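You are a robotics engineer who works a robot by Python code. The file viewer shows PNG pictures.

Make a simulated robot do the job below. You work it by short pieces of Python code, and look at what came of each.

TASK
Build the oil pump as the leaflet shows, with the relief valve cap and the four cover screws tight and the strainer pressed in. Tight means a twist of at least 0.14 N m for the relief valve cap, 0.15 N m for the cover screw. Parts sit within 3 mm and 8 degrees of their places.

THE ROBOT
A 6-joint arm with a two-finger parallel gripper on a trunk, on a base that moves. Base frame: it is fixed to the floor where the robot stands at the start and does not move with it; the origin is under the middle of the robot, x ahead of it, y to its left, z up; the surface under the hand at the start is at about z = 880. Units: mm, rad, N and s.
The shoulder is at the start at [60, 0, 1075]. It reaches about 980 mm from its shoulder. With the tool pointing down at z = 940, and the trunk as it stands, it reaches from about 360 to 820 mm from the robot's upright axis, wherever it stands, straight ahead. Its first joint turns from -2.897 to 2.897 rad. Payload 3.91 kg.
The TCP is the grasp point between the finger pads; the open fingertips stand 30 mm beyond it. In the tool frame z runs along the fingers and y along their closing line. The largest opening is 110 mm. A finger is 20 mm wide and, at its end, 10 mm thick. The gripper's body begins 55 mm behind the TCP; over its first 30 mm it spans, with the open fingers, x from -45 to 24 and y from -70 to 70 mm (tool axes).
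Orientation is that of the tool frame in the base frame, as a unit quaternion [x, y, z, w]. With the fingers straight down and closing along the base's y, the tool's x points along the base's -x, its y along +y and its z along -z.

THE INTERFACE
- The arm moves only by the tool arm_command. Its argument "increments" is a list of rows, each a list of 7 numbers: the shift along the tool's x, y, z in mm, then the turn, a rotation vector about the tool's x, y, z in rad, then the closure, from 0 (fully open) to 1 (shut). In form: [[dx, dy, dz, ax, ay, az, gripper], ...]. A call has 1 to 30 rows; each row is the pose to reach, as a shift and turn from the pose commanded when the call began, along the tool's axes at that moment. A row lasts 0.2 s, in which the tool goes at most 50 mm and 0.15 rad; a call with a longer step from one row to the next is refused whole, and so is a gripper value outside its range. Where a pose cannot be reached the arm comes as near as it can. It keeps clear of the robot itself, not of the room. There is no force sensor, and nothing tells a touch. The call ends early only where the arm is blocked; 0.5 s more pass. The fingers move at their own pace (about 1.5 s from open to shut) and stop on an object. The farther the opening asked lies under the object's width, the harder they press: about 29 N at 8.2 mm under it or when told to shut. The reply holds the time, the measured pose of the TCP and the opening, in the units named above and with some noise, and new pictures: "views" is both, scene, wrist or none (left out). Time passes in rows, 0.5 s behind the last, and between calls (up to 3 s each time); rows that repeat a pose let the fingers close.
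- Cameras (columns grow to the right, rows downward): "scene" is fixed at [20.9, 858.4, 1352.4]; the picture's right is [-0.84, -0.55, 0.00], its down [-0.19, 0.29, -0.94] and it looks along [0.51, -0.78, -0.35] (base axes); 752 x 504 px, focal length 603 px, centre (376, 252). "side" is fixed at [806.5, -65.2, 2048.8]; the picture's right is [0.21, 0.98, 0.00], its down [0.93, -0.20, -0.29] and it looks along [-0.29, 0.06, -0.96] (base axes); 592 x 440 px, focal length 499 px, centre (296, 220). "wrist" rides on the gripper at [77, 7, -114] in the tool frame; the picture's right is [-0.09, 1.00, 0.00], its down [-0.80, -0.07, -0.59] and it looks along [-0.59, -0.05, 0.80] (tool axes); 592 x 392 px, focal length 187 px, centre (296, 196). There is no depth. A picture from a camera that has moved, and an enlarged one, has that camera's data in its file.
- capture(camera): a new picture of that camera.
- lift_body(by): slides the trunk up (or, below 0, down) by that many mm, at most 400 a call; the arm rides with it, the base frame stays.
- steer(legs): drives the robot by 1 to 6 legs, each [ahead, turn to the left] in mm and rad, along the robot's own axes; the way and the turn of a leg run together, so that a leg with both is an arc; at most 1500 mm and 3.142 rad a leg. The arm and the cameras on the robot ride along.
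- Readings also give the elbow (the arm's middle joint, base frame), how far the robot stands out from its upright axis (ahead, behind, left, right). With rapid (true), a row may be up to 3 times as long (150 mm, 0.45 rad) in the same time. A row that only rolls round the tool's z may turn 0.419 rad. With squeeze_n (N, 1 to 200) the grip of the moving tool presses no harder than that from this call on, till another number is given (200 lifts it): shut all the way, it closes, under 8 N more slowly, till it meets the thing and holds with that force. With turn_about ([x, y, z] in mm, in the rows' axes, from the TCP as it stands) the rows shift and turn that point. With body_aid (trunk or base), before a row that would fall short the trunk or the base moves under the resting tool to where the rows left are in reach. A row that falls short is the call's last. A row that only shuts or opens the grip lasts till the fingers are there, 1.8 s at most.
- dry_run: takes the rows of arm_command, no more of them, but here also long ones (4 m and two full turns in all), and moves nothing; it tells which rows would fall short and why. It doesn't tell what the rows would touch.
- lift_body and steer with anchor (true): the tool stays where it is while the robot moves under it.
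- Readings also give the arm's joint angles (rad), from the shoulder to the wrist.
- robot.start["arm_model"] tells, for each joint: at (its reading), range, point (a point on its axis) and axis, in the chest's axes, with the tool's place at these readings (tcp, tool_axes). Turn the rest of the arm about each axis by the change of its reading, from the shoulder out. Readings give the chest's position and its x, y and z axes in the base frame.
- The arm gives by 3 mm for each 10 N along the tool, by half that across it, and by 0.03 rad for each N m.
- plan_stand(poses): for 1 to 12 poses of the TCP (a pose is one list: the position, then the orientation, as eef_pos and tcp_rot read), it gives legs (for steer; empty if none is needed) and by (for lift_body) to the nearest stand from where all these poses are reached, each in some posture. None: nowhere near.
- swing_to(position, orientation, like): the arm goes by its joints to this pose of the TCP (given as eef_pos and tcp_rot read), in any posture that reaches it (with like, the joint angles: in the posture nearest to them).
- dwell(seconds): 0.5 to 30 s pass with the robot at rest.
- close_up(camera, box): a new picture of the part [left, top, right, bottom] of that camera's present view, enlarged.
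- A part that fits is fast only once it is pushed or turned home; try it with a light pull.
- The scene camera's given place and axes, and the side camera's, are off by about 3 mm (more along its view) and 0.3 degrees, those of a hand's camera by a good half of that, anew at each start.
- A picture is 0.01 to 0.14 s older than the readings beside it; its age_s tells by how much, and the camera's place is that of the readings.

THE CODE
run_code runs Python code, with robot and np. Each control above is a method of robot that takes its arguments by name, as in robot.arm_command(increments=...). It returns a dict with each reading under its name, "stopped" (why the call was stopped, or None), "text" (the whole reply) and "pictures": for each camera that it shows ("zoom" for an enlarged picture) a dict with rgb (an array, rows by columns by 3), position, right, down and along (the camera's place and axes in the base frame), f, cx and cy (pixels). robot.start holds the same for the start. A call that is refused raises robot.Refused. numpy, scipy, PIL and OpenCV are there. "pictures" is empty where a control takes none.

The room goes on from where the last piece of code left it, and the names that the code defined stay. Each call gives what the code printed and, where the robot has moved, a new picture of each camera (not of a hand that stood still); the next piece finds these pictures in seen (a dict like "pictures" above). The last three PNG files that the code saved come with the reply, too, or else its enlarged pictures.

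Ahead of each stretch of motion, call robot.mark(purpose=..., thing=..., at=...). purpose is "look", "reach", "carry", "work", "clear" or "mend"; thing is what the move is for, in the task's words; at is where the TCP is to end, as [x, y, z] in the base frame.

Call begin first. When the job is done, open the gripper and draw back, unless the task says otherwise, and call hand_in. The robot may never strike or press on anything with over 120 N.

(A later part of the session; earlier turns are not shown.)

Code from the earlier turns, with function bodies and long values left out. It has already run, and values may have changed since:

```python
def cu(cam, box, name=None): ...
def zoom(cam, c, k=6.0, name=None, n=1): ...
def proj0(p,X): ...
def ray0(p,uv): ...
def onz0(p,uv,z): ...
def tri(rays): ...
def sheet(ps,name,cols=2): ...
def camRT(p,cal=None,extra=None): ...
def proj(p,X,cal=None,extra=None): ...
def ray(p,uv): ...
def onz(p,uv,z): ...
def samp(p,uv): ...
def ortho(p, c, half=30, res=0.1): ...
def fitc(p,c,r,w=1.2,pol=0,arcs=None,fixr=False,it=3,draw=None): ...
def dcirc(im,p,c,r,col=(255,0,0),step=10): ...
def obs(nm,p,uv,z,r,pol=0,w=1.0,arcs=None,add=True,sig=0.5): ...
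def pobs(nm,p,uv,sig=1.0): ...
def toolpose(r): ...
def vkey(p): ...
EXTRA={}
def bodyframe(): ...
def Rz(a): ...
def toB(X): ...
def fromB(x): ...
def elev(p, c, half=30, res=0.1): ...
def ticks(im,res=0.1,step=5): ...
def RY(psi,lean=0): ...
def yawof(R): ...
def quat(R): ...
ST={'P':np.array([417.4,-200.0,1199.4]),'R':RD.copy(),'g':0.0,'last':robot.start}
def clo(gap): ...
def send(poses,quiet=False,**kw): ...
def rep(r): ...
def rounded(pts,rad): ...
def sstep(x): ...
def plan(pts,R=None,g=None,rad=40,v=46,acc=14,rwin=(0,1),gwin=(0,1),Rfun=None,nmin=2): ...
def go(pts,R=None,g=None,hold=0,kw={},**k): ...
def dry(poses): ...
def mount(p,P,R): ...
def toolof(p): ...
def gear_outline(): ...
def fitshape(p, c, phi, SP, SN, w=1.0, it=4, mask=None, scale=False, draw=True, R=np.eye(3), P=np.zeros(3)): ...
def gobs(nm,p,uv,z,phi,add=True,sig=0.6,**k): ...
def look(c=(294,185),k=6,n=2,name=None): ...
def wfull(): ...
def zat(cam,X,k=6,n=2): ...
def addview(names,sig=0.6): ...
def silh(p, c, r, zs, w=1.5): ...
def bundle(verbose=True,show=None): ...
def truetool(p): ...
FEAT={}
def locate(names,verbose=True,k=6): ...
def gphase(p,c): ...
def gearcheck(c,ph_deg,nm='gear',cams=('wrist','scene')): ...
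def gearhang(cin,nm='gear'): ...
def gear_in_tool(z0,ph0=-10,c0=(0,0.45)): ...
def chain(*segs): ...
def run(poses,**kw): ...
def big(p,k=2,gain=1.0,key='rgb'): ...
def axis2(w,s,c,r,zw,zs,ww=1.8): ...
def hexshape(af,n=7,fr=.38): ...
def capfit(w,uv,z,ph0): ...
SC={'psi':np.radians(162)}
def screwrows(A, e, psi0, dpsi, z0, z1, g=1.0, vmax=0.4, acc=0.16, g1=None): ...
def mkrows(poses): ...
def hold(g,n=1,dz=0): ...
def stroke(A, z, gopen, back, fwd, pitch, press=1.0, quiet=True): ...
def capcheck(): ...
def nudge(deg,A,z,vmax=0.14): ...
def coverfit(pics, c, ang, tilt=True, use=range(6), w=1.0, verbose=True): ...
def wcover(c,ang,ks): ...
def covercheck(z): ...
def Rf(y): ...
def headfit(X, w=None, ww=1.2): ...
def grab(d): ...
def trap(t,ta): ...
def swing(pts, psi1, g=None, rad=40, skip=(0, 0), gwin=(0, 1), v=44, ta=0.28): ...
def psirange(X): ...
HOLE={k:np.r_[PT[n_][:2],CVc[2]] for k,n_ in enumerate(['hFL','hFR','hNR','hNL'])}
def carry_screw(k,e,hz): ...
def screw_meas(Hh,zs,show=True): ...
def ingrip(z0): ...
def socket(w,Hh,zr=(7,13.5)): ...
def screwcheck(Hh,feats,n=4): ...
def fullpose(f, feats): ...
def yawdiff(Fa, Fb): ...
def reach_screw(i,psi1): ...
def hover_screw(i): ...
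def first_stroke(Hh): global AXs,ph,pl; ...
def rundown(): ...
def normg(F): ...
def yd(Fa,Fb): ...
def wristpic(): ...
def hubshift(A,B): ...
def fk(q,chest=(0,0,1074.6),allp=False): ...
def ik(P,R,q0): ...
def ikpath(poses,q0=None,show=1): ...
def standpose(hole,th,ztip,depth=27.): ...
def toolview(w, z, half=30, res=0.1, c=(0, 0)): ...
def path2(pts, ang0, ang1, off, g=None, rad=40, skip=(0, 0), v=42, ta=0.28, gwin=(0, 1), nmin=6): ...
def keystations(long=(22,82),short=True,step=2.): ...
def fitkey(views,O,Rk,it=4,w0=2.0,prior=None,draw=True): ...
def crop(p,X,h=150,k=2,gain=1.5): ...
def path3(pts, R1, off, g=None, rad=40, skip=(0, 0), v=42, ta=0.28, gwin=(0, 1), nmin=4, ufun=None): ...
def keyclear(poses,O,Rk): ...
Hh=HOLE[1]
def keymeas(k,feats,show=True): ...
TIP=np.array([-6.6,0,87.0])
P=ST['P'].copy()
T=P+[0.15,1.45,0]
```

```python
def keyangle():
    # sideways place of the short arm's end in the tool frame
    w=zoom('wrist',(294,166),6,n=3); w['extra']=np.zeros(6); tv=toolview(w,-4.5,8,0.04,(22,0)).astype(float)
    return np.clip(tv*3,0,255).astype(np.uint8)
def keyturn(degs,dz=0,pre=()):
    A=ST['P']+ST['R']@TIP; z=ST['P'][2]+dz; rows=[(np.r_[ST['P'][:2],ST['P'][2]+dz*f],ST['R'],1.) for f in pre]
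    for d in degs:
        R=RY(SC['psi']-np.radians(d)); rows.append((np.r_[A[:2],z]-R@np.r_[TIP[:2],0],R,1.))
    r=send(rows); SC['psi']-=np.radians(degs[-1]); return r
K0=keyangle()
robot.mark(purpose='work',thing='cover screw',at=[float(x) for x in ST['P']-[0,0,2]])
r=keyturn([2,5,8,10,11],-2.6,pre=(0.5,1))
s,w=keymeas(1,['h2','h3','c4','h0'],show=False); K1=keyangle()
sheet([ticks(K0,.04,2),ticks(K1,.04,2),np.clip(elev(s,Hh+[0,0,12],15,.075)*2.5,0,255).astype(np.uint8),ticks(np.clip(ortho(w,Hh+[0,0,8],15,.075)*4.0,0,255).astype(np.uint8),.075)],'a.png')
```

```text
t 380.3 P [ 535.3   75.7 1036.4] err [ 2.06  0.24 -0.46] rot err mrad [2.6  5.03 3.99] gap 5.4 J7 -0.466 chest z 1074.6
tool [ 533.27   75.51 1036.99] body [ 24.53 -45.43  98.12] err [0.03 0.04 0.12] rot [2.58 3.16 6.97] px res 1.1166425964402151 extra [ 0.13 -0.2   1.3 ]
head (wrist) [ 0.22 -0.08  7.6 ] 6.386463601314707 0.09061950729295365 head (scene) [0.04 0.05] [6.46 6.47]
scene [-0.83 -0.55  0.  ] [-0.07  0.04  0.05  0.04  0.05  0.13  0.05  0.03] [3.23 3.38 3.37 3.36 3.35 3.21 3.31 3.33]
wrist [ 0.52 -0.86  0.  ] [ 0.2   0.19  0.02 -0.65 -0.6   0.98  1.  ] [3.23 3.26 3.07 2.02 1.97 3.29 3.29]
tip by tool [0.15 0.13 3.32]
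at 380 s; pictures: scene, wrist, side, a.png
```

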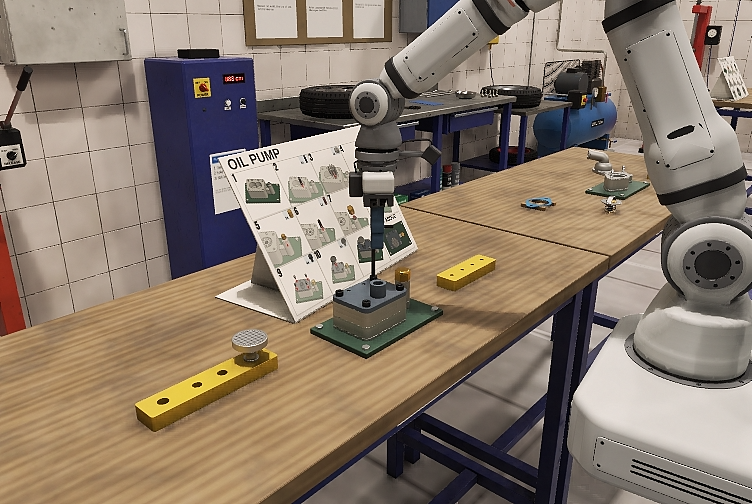

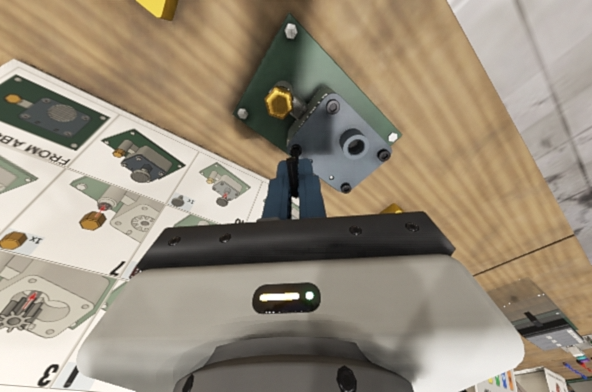

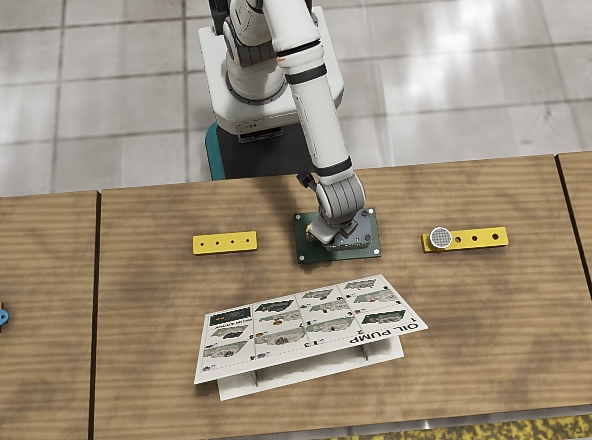

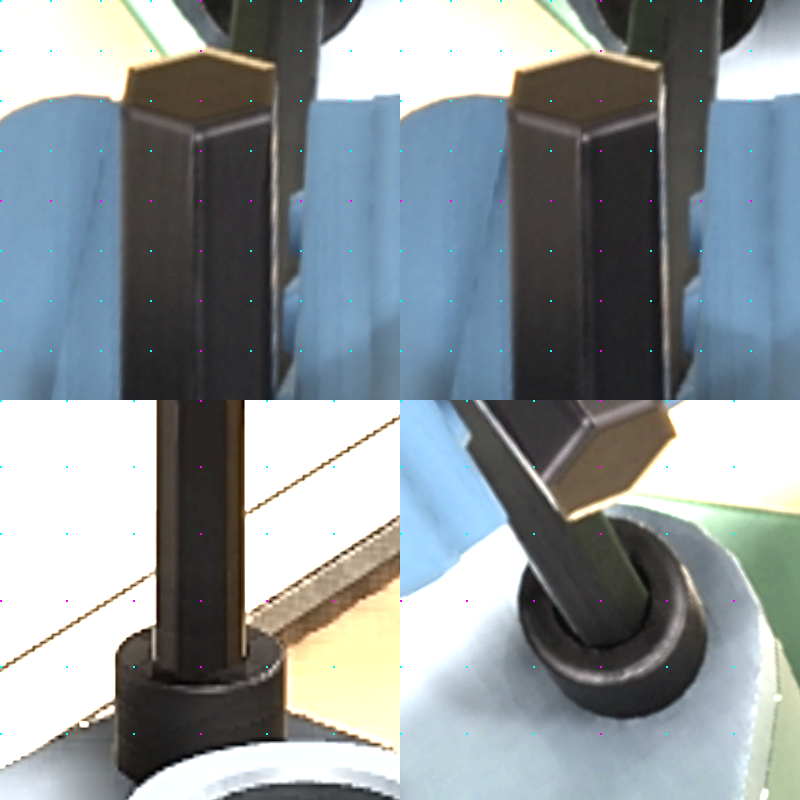

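```python
r=keyturn([1.5,3,4])
s,w=keymeas(1,['h2','h3','c4','h0'],show=False); K2=keyangle()
sheet([ticks(K1,.04,2),ticks(K2,.04,2),np.clip(elev(s,Hh+[0,0,12],15,.075)*2.5,0,255).astype(np.uint8),ticks(np.clip(ortho(w,Hh+[0,0,8],15,.075)*4.0,0,255).astype(np.uint8),.075)],'a.png')
```

```text
t 381.1 P [ 534.9   76.2 1036.4] err [ 1.91  0.35 -0.46] rot err mrad [-0.54  1.92 10.59] gap 5.4 J7 -0.394 chest z 1074.5
tool [ 532.98   76.11 1037.2 ] body [ 24.16 -44.87  98.33] err [-0.01  0.26  0.34] rot [-0.96  1.48  9.72] px res 1.007637348537287 extra [ 0.25 -0.15  0.54]
head (wrist) [ 0.31 -0.08  7.6 ] 6.3542225870312015 0.09044681801992871 head (scene) [0.04 0.04] [6.48 6.48]
scene [-0.83 -0.55  0.  ] [-0.05  0.04  0.04  0.04  0.05  0.06  0.04  0.04] [3.25 3.38 3.38 3.36 3.35 3.3  3.32 3.34]
wrist [ 0.45 -0.89  0.  ] [ 0.22  0.19  0.21  0.25 -0.56  0.76  1.15] [3.24 3.27 3.27 3.03 2.02 3.1  3.49]
tip by tool [0.25 0.05 3.52]
at 381 s; pictures: scene, wrist, side, a.png
```

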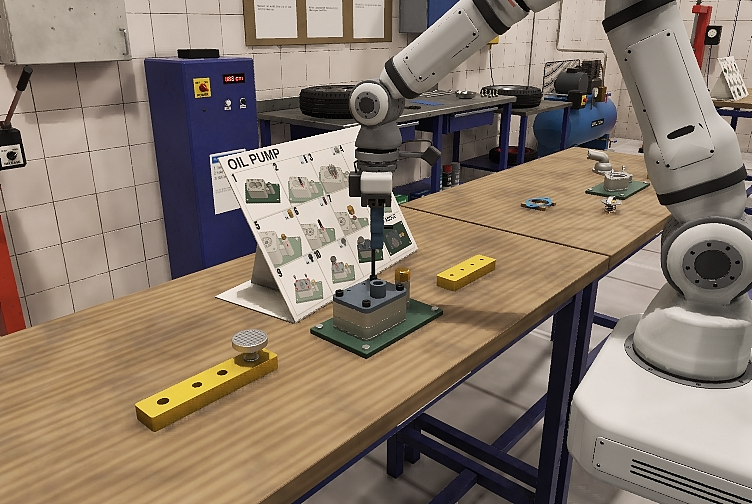

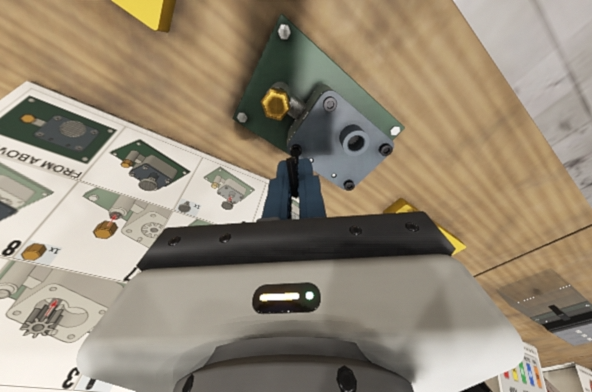

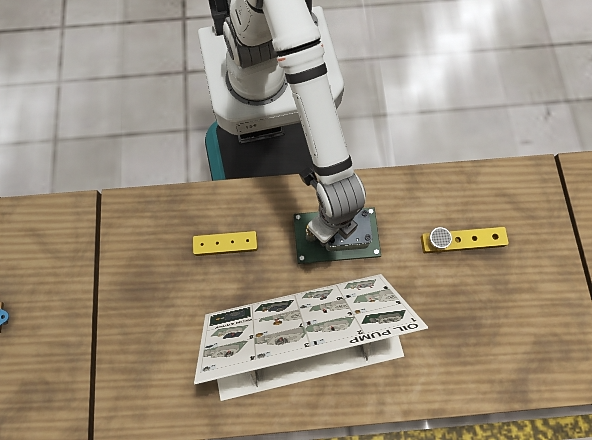

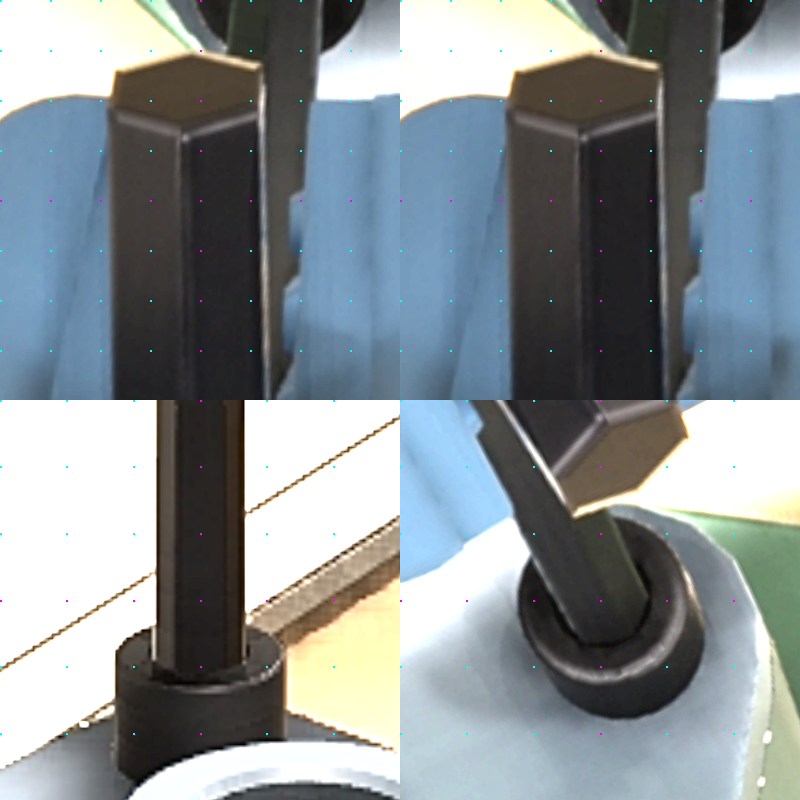

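```python
A=ST['P']+ST['R']@TIP; KOFF=(A-Hh)[:2].copy(); print('cmd tip',A-Hh)
def keyto(k,sock,back=3.0,zc=979.):
    global Hh
    A=ST['P']+ST['R']@TIP; Hh=HOLE[k]; psi1=np.radians((sock-30-15)%60+15)
    R0=RY(SC['psi']+np.radians(back)); first=[(A-R0@TIP,R0,1.)]
    end=np.r_[Hh[:2]+KOFF,Hh[2]+8+4.]; R1=RY(psi1)
    keep=dict(ST); ST['P'],ST['R']=first[0][:2]
    mid=path3([np.r_[A[:2],zc],np.r_[end[:2],zc],end],R1,TIP,rad=[12,12],skip=(2,1),v=26,ta=0.3)
    ST['P'],ST['R']=keep['P'],keep['R']
    last=[(end-[0,0,d]-R1@TIP,R1,1.) for d in (1.8,3.4,5.0,6.2)]
    rows=first+mid+last; print(len(rows),np.degrees(psi1),np.round([P+R@TIP for P,R,g in rows]).tolist())
    robot.mark(purpose='carry',thing='hex key',at=[float(x) for x in rows[-1][0]])
    r=send(rows); SC['psi']=psi1; return r
r=keyto(3,21.5)
f=wfull(); print({k:np.round(proj(f,v[0])) for k,v in FEAT.items() if k[0]=='h' or k in('c4','c5')})
s,w=keymeas(3,['h2','h1','c5'])
```

```text
cmd tip [ 0.42 -0.18  3.2 ]
13 51.5 [[539.0, 79.0, 950.0], [539.0, 79.0, 955.0], [538.0, 80.0, 971.0], [529.0, 98.0, 979.0], [517.0, 120.0, 979.0], [506.0, 142.0, 979.0], [495.0, 164.0, 978.0], [492.0, 168.0, 964.0], [492.0, 168.0, 959.0], [492.0, 168.0, 957.0], [492.0, 168.0, 955.0], [492.0, 168.0, 954.0], [492.0, 168.0, 952.0]]
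t 384.0 P [ 488.9  163.8 1037.8] err [ 0.71  0.63 -1.66] rot err mrad [ 2.67 -0.93 -5.54] gap 5.4 J7 -0.531 chest z 1074.5
{'c4': array([245., 161.]), 'c5': array([221., 137.]), 'h0': array([258., 177.]), 'h1': array([202., 120.]), 'h3': array([296., 151.]), 'h2': array([243.,  81.])}
tool [ 487.58  163.63 1039.5 ] body [-32.68  35.7  100.63] err [-0.61  0.47  0.03] rot [ 1.97 -0.74 -5.28] px res 1.1064505778186344 extra [-1.26  0.16  1.25]
head (wrist) [0.16 0.53 7.6 ] 6.367628878548968 0.08726984192842746 head (scene) [0.07 0.08] [6.39 6.38]
scene [-0.83 -0.56  0.  ] [-0.01 -0.01  0.02 -0.21  0.18  0.2   0.21  0.23] [3.15 3.15 3.16 2.93 3.28 3.28 3.27 3.27]
wrist [ 0.72 -0.69  0.  ] [-0.14 -0.17 -0.23 -0.76 -0.96  0.26  0.67] [3.23 3.28 3.16 2.23 1.99 2.99 3.36]
tip by tool [-0.1   0.44  5.84]
at 384 s; pictures: scene, wrist, side, a.png
```

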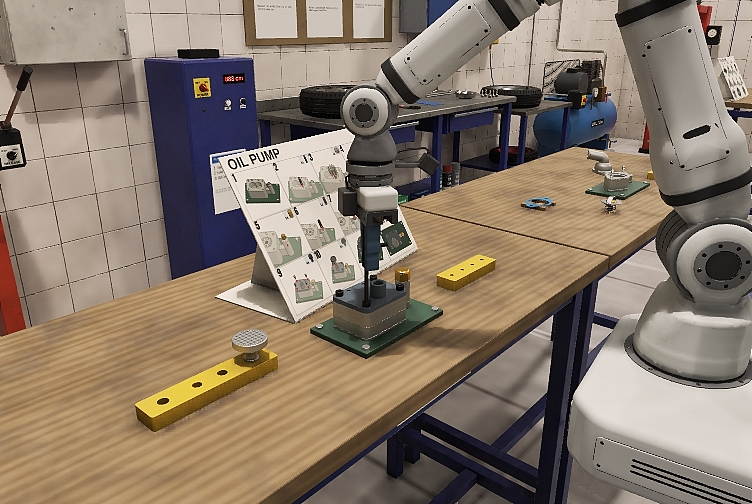

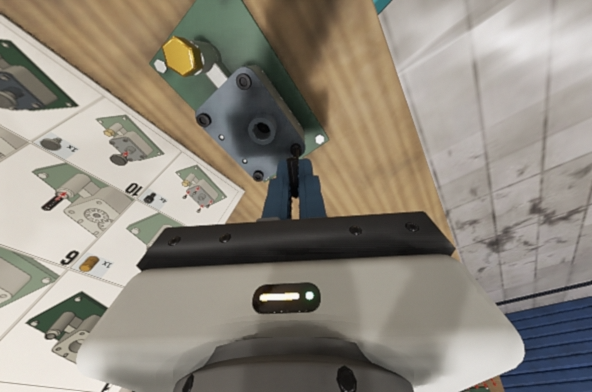

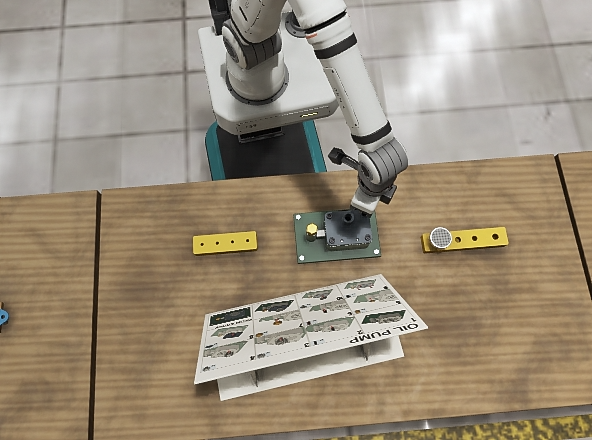

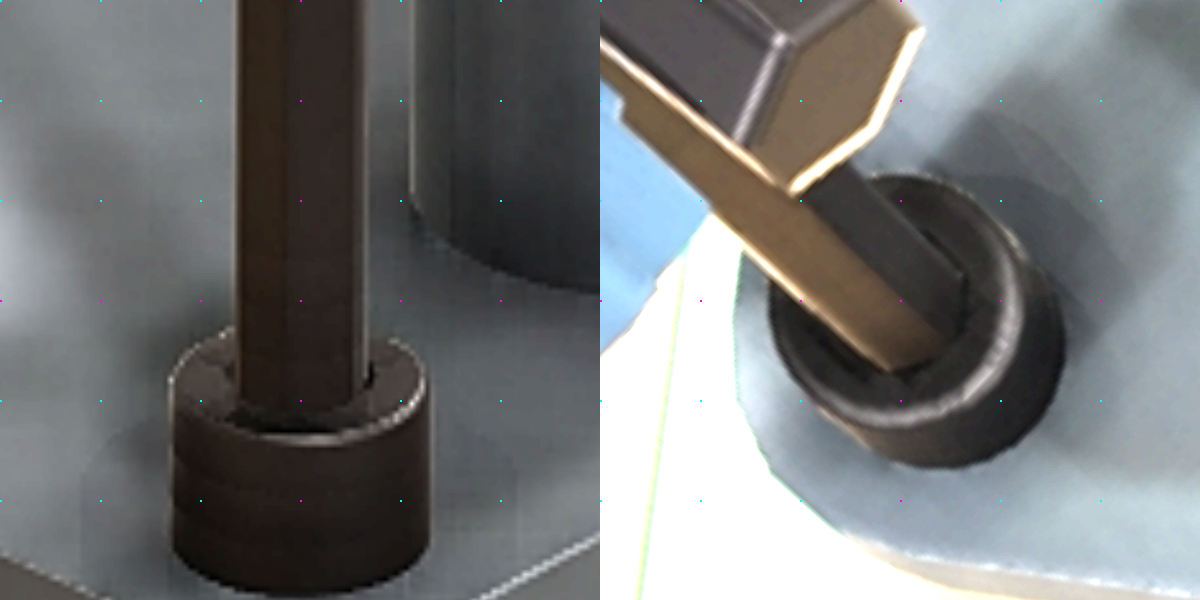

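```python
def sockviews(ks):
    ims=[]
    for k_ in ks:
        w=zat('wrist',HOLE[k_]+[0,0,8],6,n=5); w['extra']=EXTRA[vkey(w)]
        im=ortho(w,HOLE[k_]+[0,0,7.5],8,0.04).astype(float); ims.append(np.clip(im/np.percentile(im[120:280,120:280],97)*220,0,255).astype(np.uint8))
        z,p2,c2,rs=socket(w,HOLE[k_],zr=(7,8.2)); print(k_,'z %.1f'%z,(c2-HOLE[k_])[:2],'abs %.1f res %.3f'%(np.degrees(p2)%60,rs))
    return ims
sv=sockviews([1,2]); K0=keyangle()
robot.mark(purpose='work',thing='cover screw',at=[float(x) for x in ST['P']-[0,0,2.6]])
r=keyturn([2,5,8.5,11.5,13.5,15],-2.6,pre=(0.5,1))
s,w=keymeas(3,['h2','h1','c5'],show=False); K1=keyangle()
sheet([ticks(K0,.04,2),ticks(K1,.04,2)]+sv,'a.png')
```

```text
1 z 7.2 [-0.16 -0.14] abs 9.3 res 0.113
2 z 8.0 [-0.31  0.09] abs 44.6 res 0.119
t 385.9 P [ 487.9  164.4 1035.8] err [ 0.91 -0.01 -1.06] rot err mrad [7.6  2.5  5.82] gap 5.4 J7 -0.288 chest z 1074.5
h2 bad fit 5.003555003541946 0.34868021359946866
tool [ 487.6   164.45 1036.63] body [-32.77  36.52  97.76] err [ 0.61  0.05 -0.24] rot [6.51 3.23 6.12] px res 0.8856876077119864 extra [-0.73 -1.73  0.37]
head (wrist) [0.6  0.41 7.6 ] 6.349036498316341 0.08872892172952307 head (scene) [0.07 0.07] [6.37 6.37]
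scene [-0.83 -0.56  0.  ] [-0.04 -0.03  0.    0.13  0.13  0.15  0.08  0.1 ] [3.18 3.19 3.18 3.29 3.31 3.31 3.4  3.4 ]
wrist [ 0.54 -0.84  0.  ] [ 0.09  0.12  0.37 -0.62 -0.6   1.13  1.2 ] [3.29 3.26 3.51 2.04 2.   3.33 3.38]
tip by tool [0.72 0.47 2.97]
at 386 s; pictures: scene, wrist, side, a.png
```

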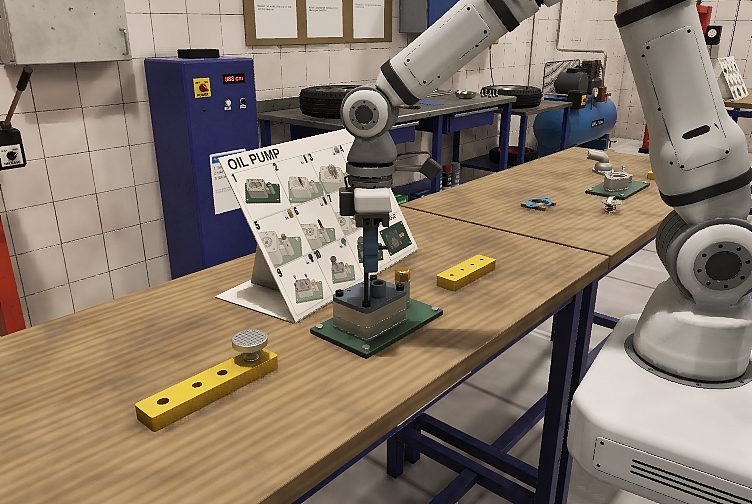

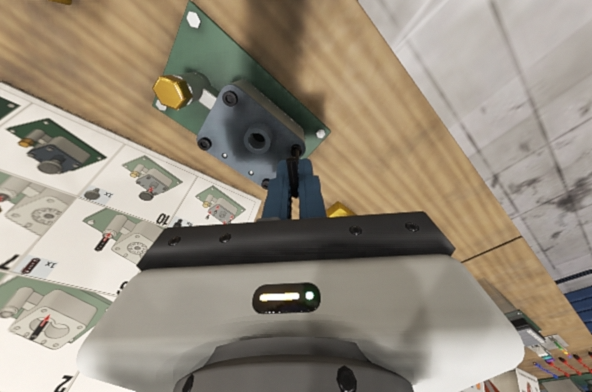

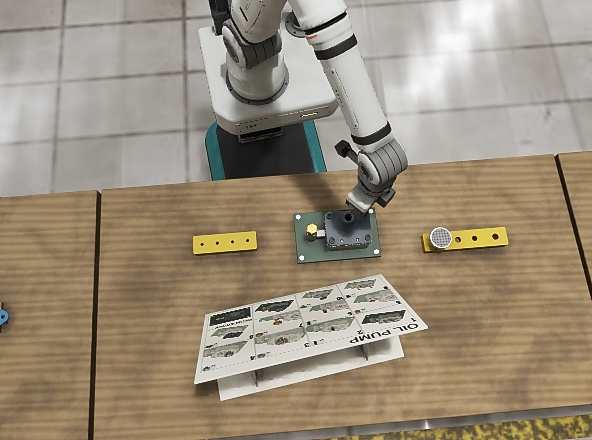

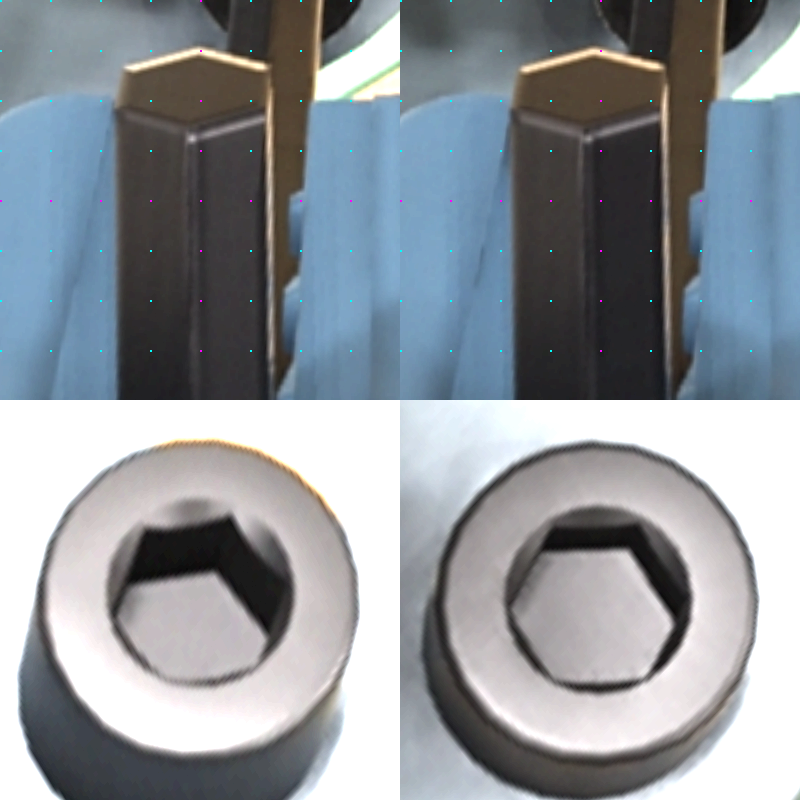

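```python
r=keyturn([2,4.5,6])
s,w=keymeas(3,['h1','c5','c4','h2'],show=False); K2=keyangle()
sheet([ticks(K1,.04,2),ticks(K2,.04,2),np.clip(elev(s,Hh+[0,0,12],15,.075)*2.5,0,255).astype(np.uint8),ticks(np.clip(ortho(w,Hh+[0,0,8],15,.075)*4.0,0,255).astype(np.uint8),.075)],'a.png')
```

```text
t 386.7 P [ 486.8  165.3 1035.8] err [ 0.19  0.32 -1.06] rot err mrad [5.79 1.58 8.07] gap 5.4 J7 -0.182 chest z 1074.5
tool [ 486.49  164.85 1037.11] body [-33.92  36.76  98.24] err [-0.12 -0.14  0.24] rot [7.54 0.9  8.95] px res 1.0399926791500604 extra [-0.5  -0.06  0.81]
head (wrist) [0.21 0.3  7.6 ] 6.367569146602919 0.0940662210079215 head (scene) [0.07 0.08] [6.39 6.38]
scene [-0.83 -0.56  0.  ] [-0.03 -0.02  0.01  0.12  0.15  0.19  0.17  0.24] [3.19 3.18 3.19 3.3  3.31 3.31 3.33 3.44]
wrist [ 0.45 -0.89  0.  ] [-0.18 -0.1  -0.29  0.06 -0.84 -0.66  0.91] [3.24 3.32 3.11 2.96 1.98 1.8  3.31]
tip by tool [0.19 0.39 3.47]
at 387 s; pictures: scene, wrist, side, a.png
```

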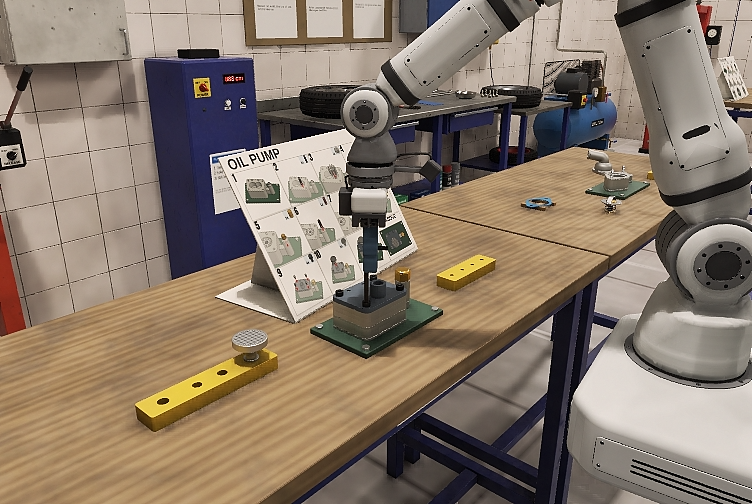

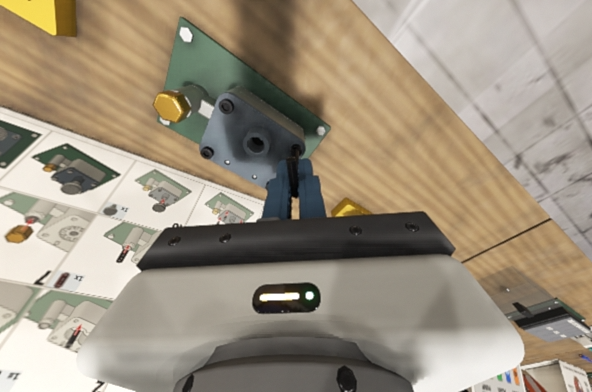

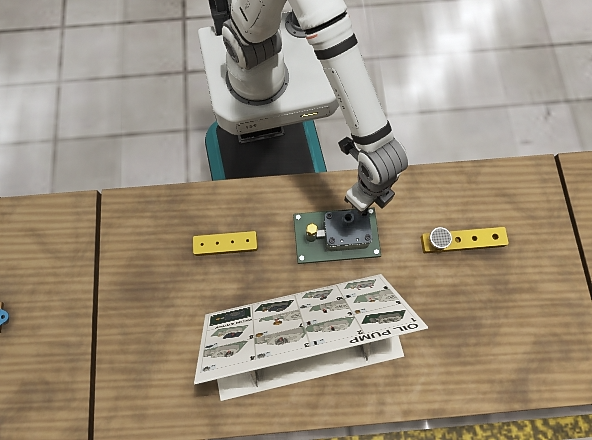

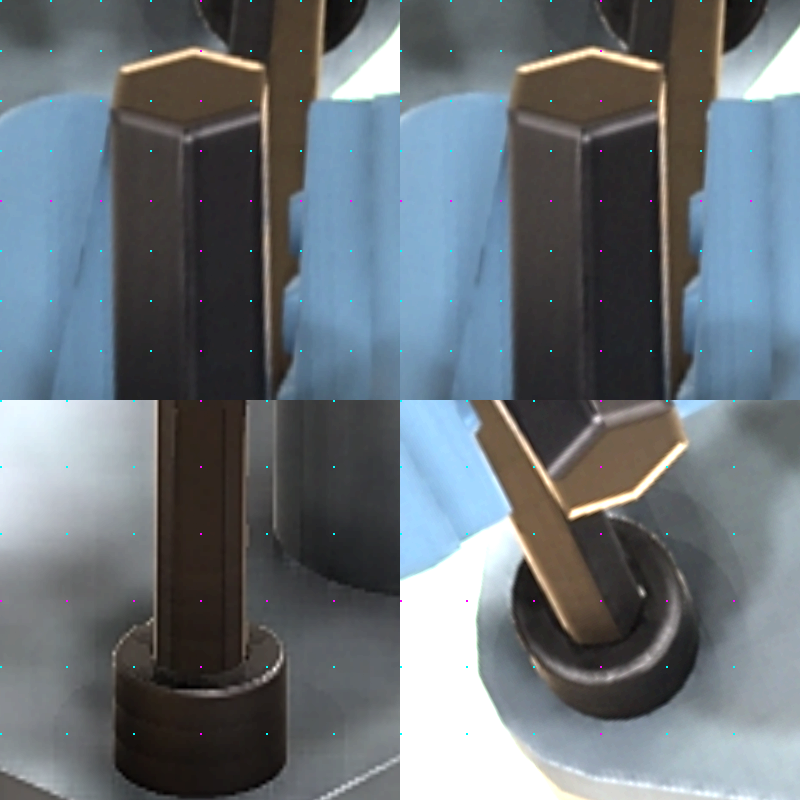

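```python
r=keyto(0,0.5,zc=970.)
s,w=keymeas(0,['h2','h3','h1'])
```

```text
10 30.5 [[492.0, 168.0, 950.0], [492.0, 168.0, 958.0], [505.0, 167.0, 970.0], [528.0, 163.0, 970.0], [548.0, 161.0, 966.0], [550.0, 160.0, 959.0], [550.0, 160.0, 957.0], [550.0, 160.0, 955.0], [550.0, 160.0, 954.0], [550.0, 160.0, 952.0]]
t 389.2 P [ 544.4  157.3 1038.7] err [ 0.36  0.17 -0.76] rot err mrad [-1.93 -0.53 -2.1 ] gap 5.4 J7 -0.216 chest z 1074.5
tool [ 543.81  157.55 1038.66] body [23.87 37.29 99.79] err [-0.22  0.42 -0.81] rot [-2.45  0.69  0.87] px res 0.19454458489292392 extra [-0.07 -0.65  0.38]
head (wrist) [-0.13 -0.13  7.6 ] 6.340015078655256 0.06457165288815503 head (scene) [0.02 0.04] [6.5 6.5]
scene [-0.8 -0.6  0. ] [0.16 0.22 0.32 0.26 0.29 0.33 0.34 0.35] [3.32 3.34 3.32 3.34 3.31 3.37 3.32 3.31]
wrist [ 0.43 -0.9   0.  ] [ 0.13  0.16  0.25  0.2   0.3  -0.08  1.09] [3.23 3.26 2.95 2.96 3.   2.3  3.51]
tip by tool [0.13 0.04 4.98]
at 389 s; pictures: scene, wrist, side, a.png
```

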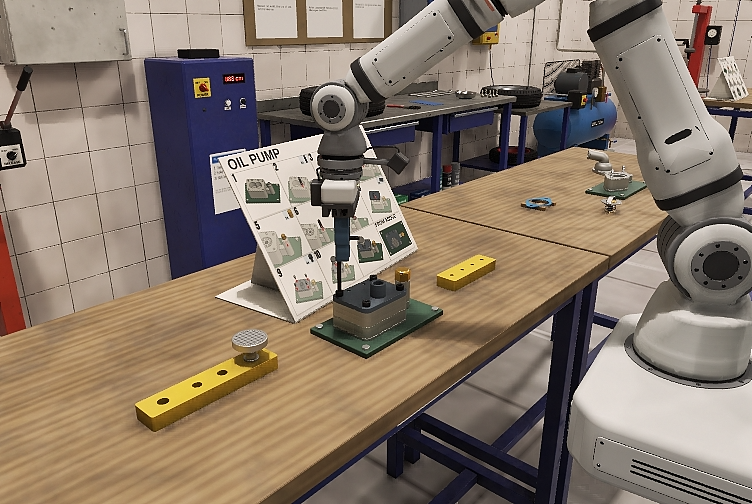

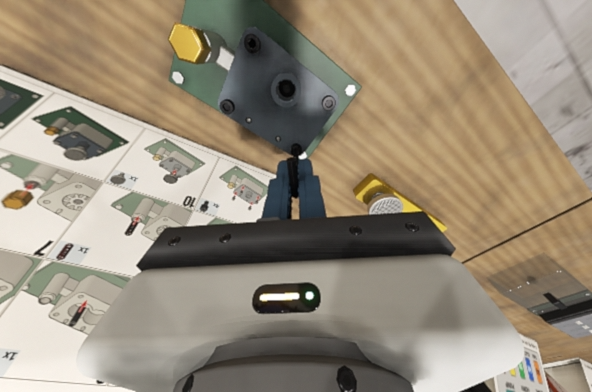

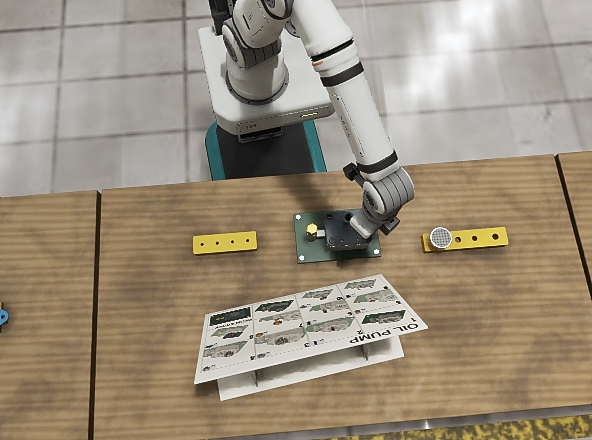

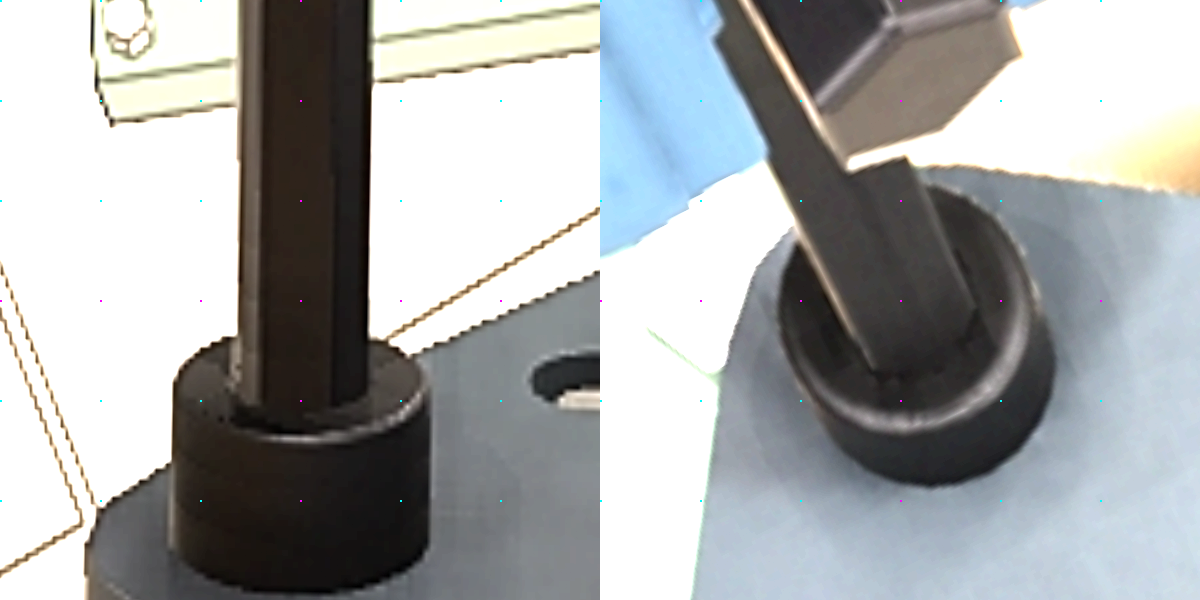

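```python
sv=sockviews([3,2]); K0=keyangle()
robot.mark(purpose='work',thing='cover screw',at=[float(x) for x in ST['P']-[0,0,2.6]])
r=keyturn([2,5.5,9.5,13.5,16.5,18],-2.6,pre=(0.5,1))
s,w=keymeas(0,['h2','h3','h1'],show=False); K1=keyangle()
sheet([ticks(K0,.04,2),ticks(K1,.04,2)]+sv,'a.png')
```

```text
3 z 8.0 [-0.14 -0.58] abs 7.5 res 0.110
2 z 7.2 [0.05 0.01] abs 1.7 res 0.015
t 391.2 P [ 543.6  159.5 1035.3] err [ 0.32  0.45 -1.56] rot err mrad [-2.42  3.76  4.25] gap 5.5 J7 0.096 chest z 1074.5
tool [ 543.5   159.77 1036.11] body [23.26 39.44 97.24] err [ 0.22  0.72 -0.76] rot [-4.53  4.81  6.61] px res 0.3960166104742484 extra [0.67 0.35 0.32]
head (wrist) [-0.2  -0.08  7.6 ] 6.338454480833218 0.0628614879282936 head (scene) [0.02 0.04] [6.5 6.5]
scene [-0.8 -0.6  0. ] [-0.03  0.03 -0.07  0.14 -0.1   0.09  0.    0.06] [3.19 3.13 3.15 3.02 3.14 3.01 3.   3.  ]
wrist [ 0.13 -0.99  0.  ] [ 0.02 -0.02  0.35 -0.01 -0.81 -0.71  0.4 ] [3.26 3.26 3.63 2.87 2.05 1.95 3.08]
tip by tool [0.21 0.19 2.41]
at 391 s; pictures: scene, wrist, side, a.png
```

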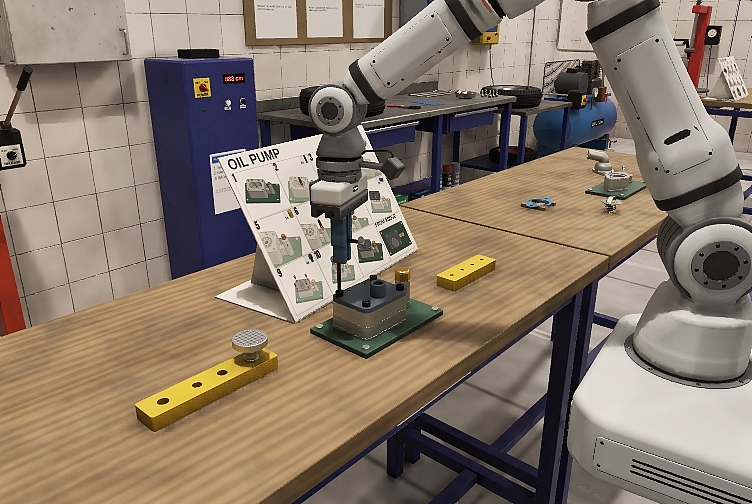

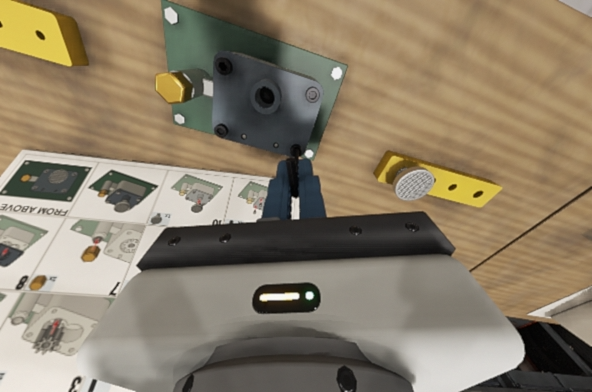

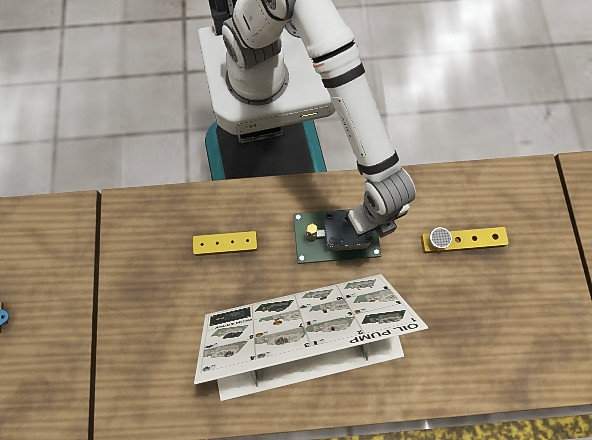

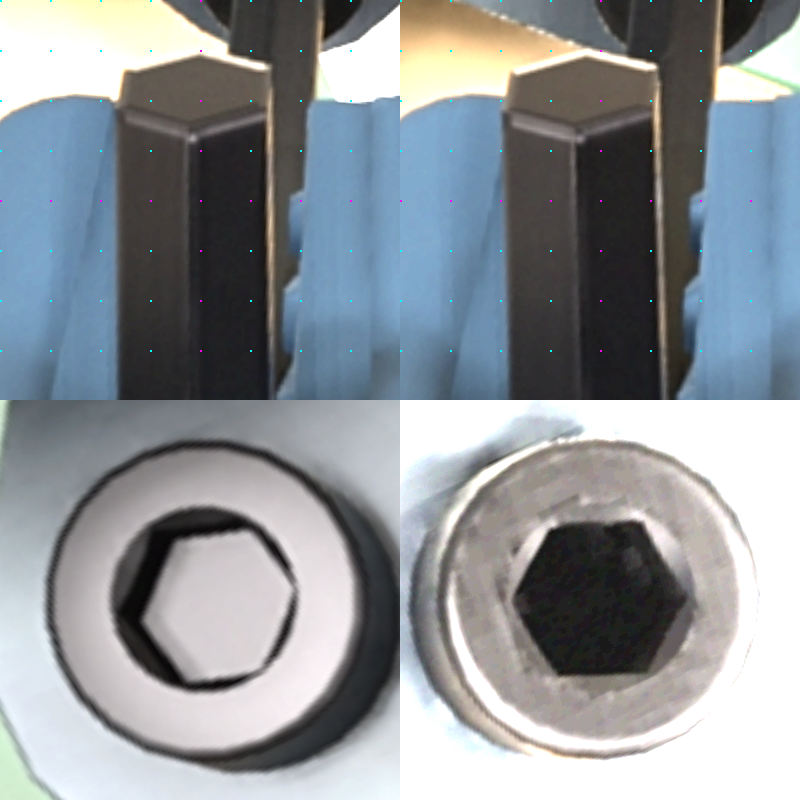

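```python
r=keyto(2,1.5,zc=980.)
f=wfull(); print({k:np.round(proj(f,v[0])) for k,v in FEAT.items() if k[0]=='h' or k in('c4','c5')})
s,w=keymeas(2,['h1','h3'])
```

```text
13 31.5 [[550.0, 160.0, 950.0], [550.0, 160.0, 955.0], [550.0, 160.0, 971.0], [536.0, 146.0, 980.0], [518.0, 127.0, 980.0], [501.0, 108.0, 980.0], [484.0, 91.0, 978.0], [481.0, 87.0, 964.0], [481.0, 87.0, 959.0], [481.0, 87.0, 957.0], [481.0, 87.0, 955.0], [481.0, 87.0, 954.0], [481.0, 87.0, 952.0]]
t 394.0 P [ 474.6   82.6 1039.9] err [-0.97 -1.08  0.44] rot err mrad [-5.23 -3.55 -3.07] gap 5.4 J7 -0.347 chest z 1074.6
{'c4': array([307., 203.]), 'c5': array([285., 192.]), 'h0': array([321., 213.]), 'h1': array([271., 186.]), 'h3': array([349., 185.]), 'h2': array([296., 151.])}
h1 bad fit 6.192729969169795 0.4233534099821785
tool [ 475.03   82.74 1041.22] body [-34.15 -46.15 102.35] err [-0.54 -0.94  1.76] rot [-2.72 -5.1  -0.32] px res 0.050392891103683723 extra [ 0.63 -0.36  0.06]
head (wrist) [ 0.15 -0.02  7.6 ] 6.37818175191593 0.10614491760551603 head (scene) [-0.01  0.01] [6.29 6.29]
scene [-0.86 -0.51  0.  ] [0.67 0.81 0.73 0.8  0.82 0.84 0.91 0.89] [3.23 3.23 3.23 3.34 3.26 3.34 3.25 3.35]
wrist [ 0.44 -0.9   0.  ] [1.61 1.41 1.63 1.38 2.02 2.04 2.42] [3.22 3.06 2.98 2.83 3.33 3.17 3.53]
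tip by tool [ 0.32 -1.36  7.58]
at 394 s; pictures: scene, wrist, side, a.png
```

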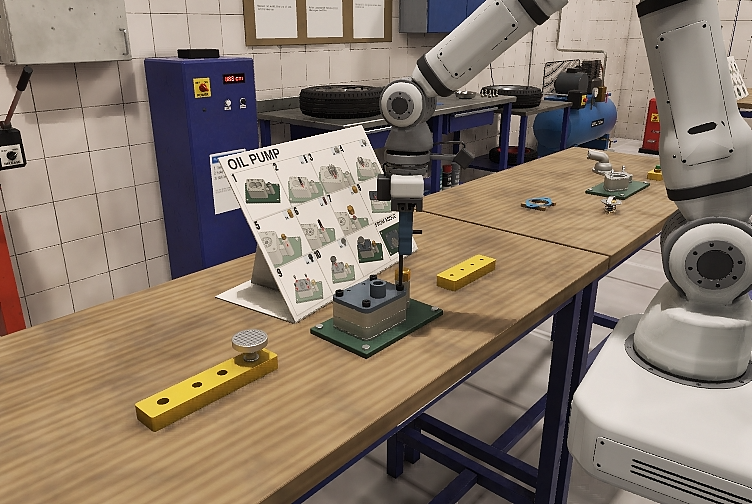

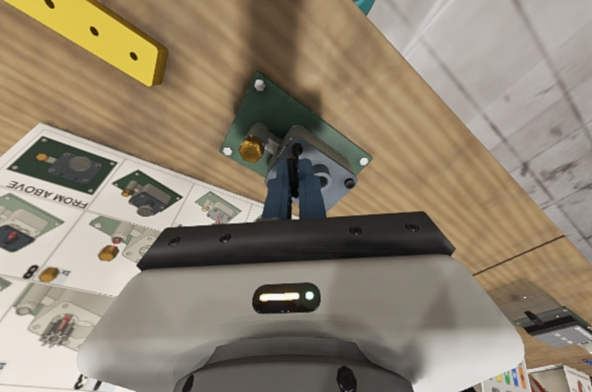

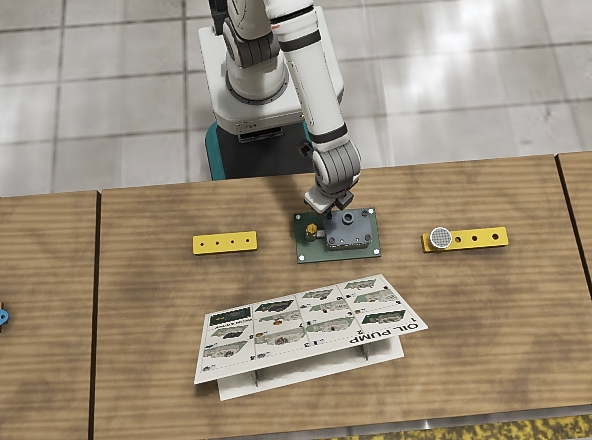

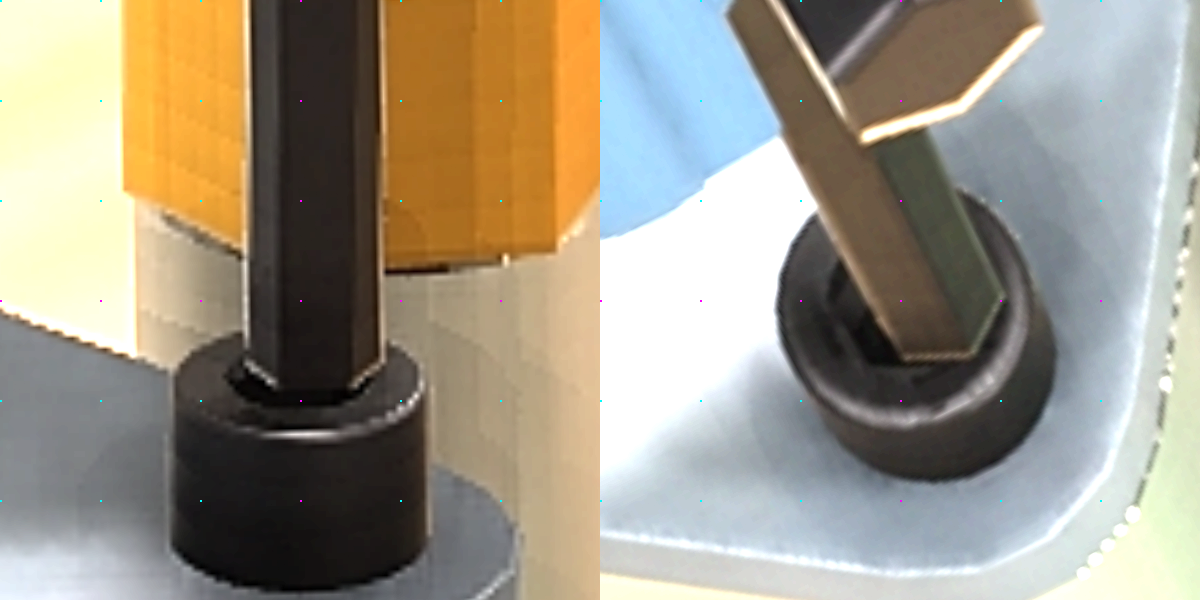

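```python
P=ST['P'].copy(); R=ST['R']
robot.mark(purpose='mend',thing='hex key',at=[float(x) for x in P+[0,0.6,0]])
r=send([(P+d,R,1.) for d in ([0,0.2,2.6],[0,0.7,3.0],[0,0.7,2.0],[0,0.6,0.8],[0,0.6,0])])
s,w=keymeas(2,['h3'])
```

```text
t 395.1 P [ 475.    84.4 1039.7] err [-0.57  0.12  0.24] rot err mrad [-0.84 -4.39 -1.14] gap 5.4 J7 -0.347 chest z 1074.6
tool [ 475.58   84.44 1039.79] body [-33.84 -44.39 100.92] err [0.01 0.16 0.33] rot [-0.35 -4.22  1.44] px res 0.09051960921198088 extra [ 1.14 -0.65  0.11]
head (wrist) [0.27 0.22 7.6 ] 6.3631504317588075 0.09100075909668437 head (scene) [-0.02  0.  ] [6.3  6.28]
scene [-0.86 -0.51  0.  ] [-0.12 -0.01 -0.06  0.01  0.04  0.06  0.15  0.11] [3.24 3.25 3.24 3.35 3.26 3.34 3.27 3.35]
wrist [ 0.44 -0.9   0.  ] [0.08 0.07 0.11 0.02 0.31 0.55 0.78] [3.31 3.26 2.96 2.87 3.08 3.1  3.37]
tip by tool [0.79 0.56 6.15]
at 395 s; pictures: scene, wrist, side, a.png
```

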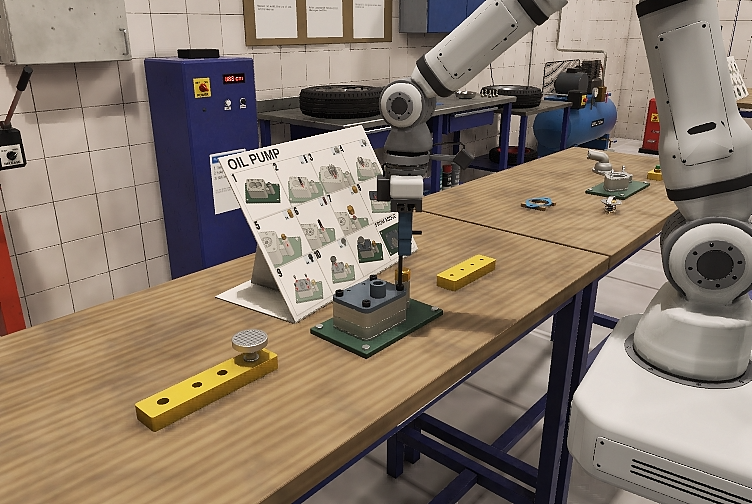

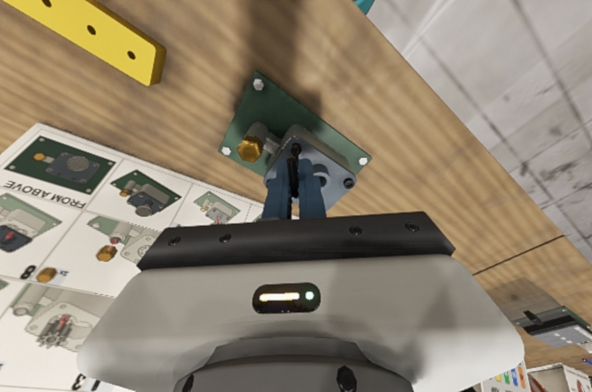

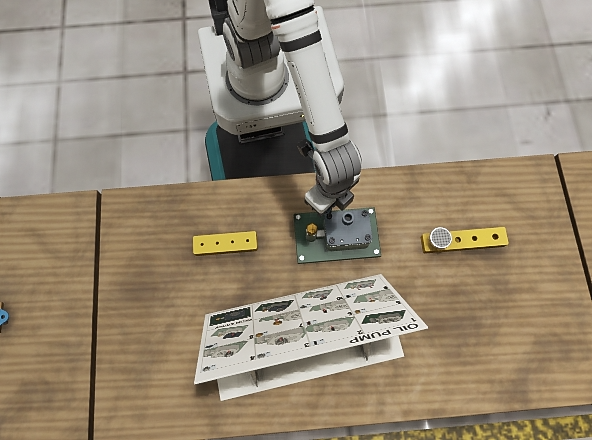

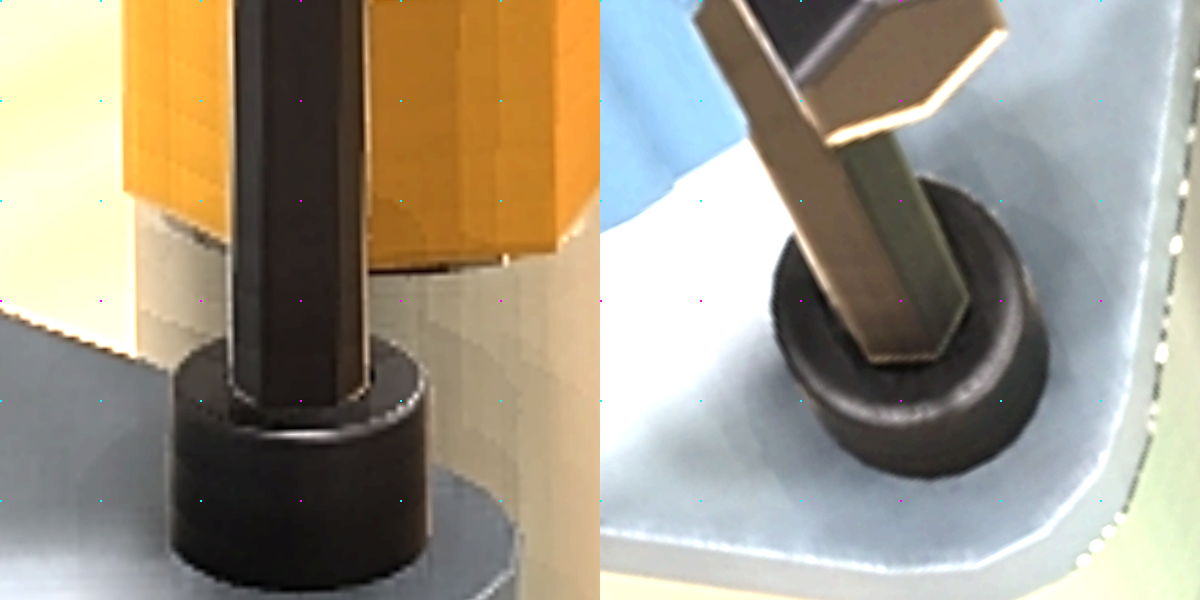

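```python
P=ST['P'].copy(); R=ST['R']
robot.mark(purpose='work',thing='cover screw',at=[float(x) for x in P+[0,0,-3.6]])
r=send([(P+d,R,1.) for d in ([0,-0.1,-2.0],[0,-0.2,-3.6])])
s,w=keymeas(2,['h3']); K0=keyangle()
```

```text
t 395.7 P [ 475.9   85.1 1036.4] err [0.33 1.02 0.54] rot err mrad [-0.84 -4.39 -1.14] gap 5.4 J7 -0.346 chest z 1074.5
tool [ 475.41   84.22 1036.36] body [-33.97 -44.63  97.5 ] err [-0.15  0.13  0.5 ] rot [-0.32 -3.16  1.3 ] px res 0.03766827795891459 extra [ 0.49 -0.27  0.06]
head (wrist) [0.34 0.12 7.6 ] 6.357799568544794 0.08728508075549701 head (scene) [-0.01  0.01] [6.29 6.29]
scene [-0.86 -0.51  0.  ] [0.06 0.1  0.05 0.18 0.22 0.25 0.28 0.26] [3.12 3.24 3.23 3.26 3.34 3.25 3.34 3.4 ]
wrist [ 0.44 -0.9   0.  ] [ 0.12  0.11 -0.09  0.21  0.58  0.27  0.86] [3.24 3.27 3.05 3.03 3.28 2.77 3.34]
tip by tool [0.54 0.34 2.72]
at 396 s; pictures: scene, wrist, side, a.png
```

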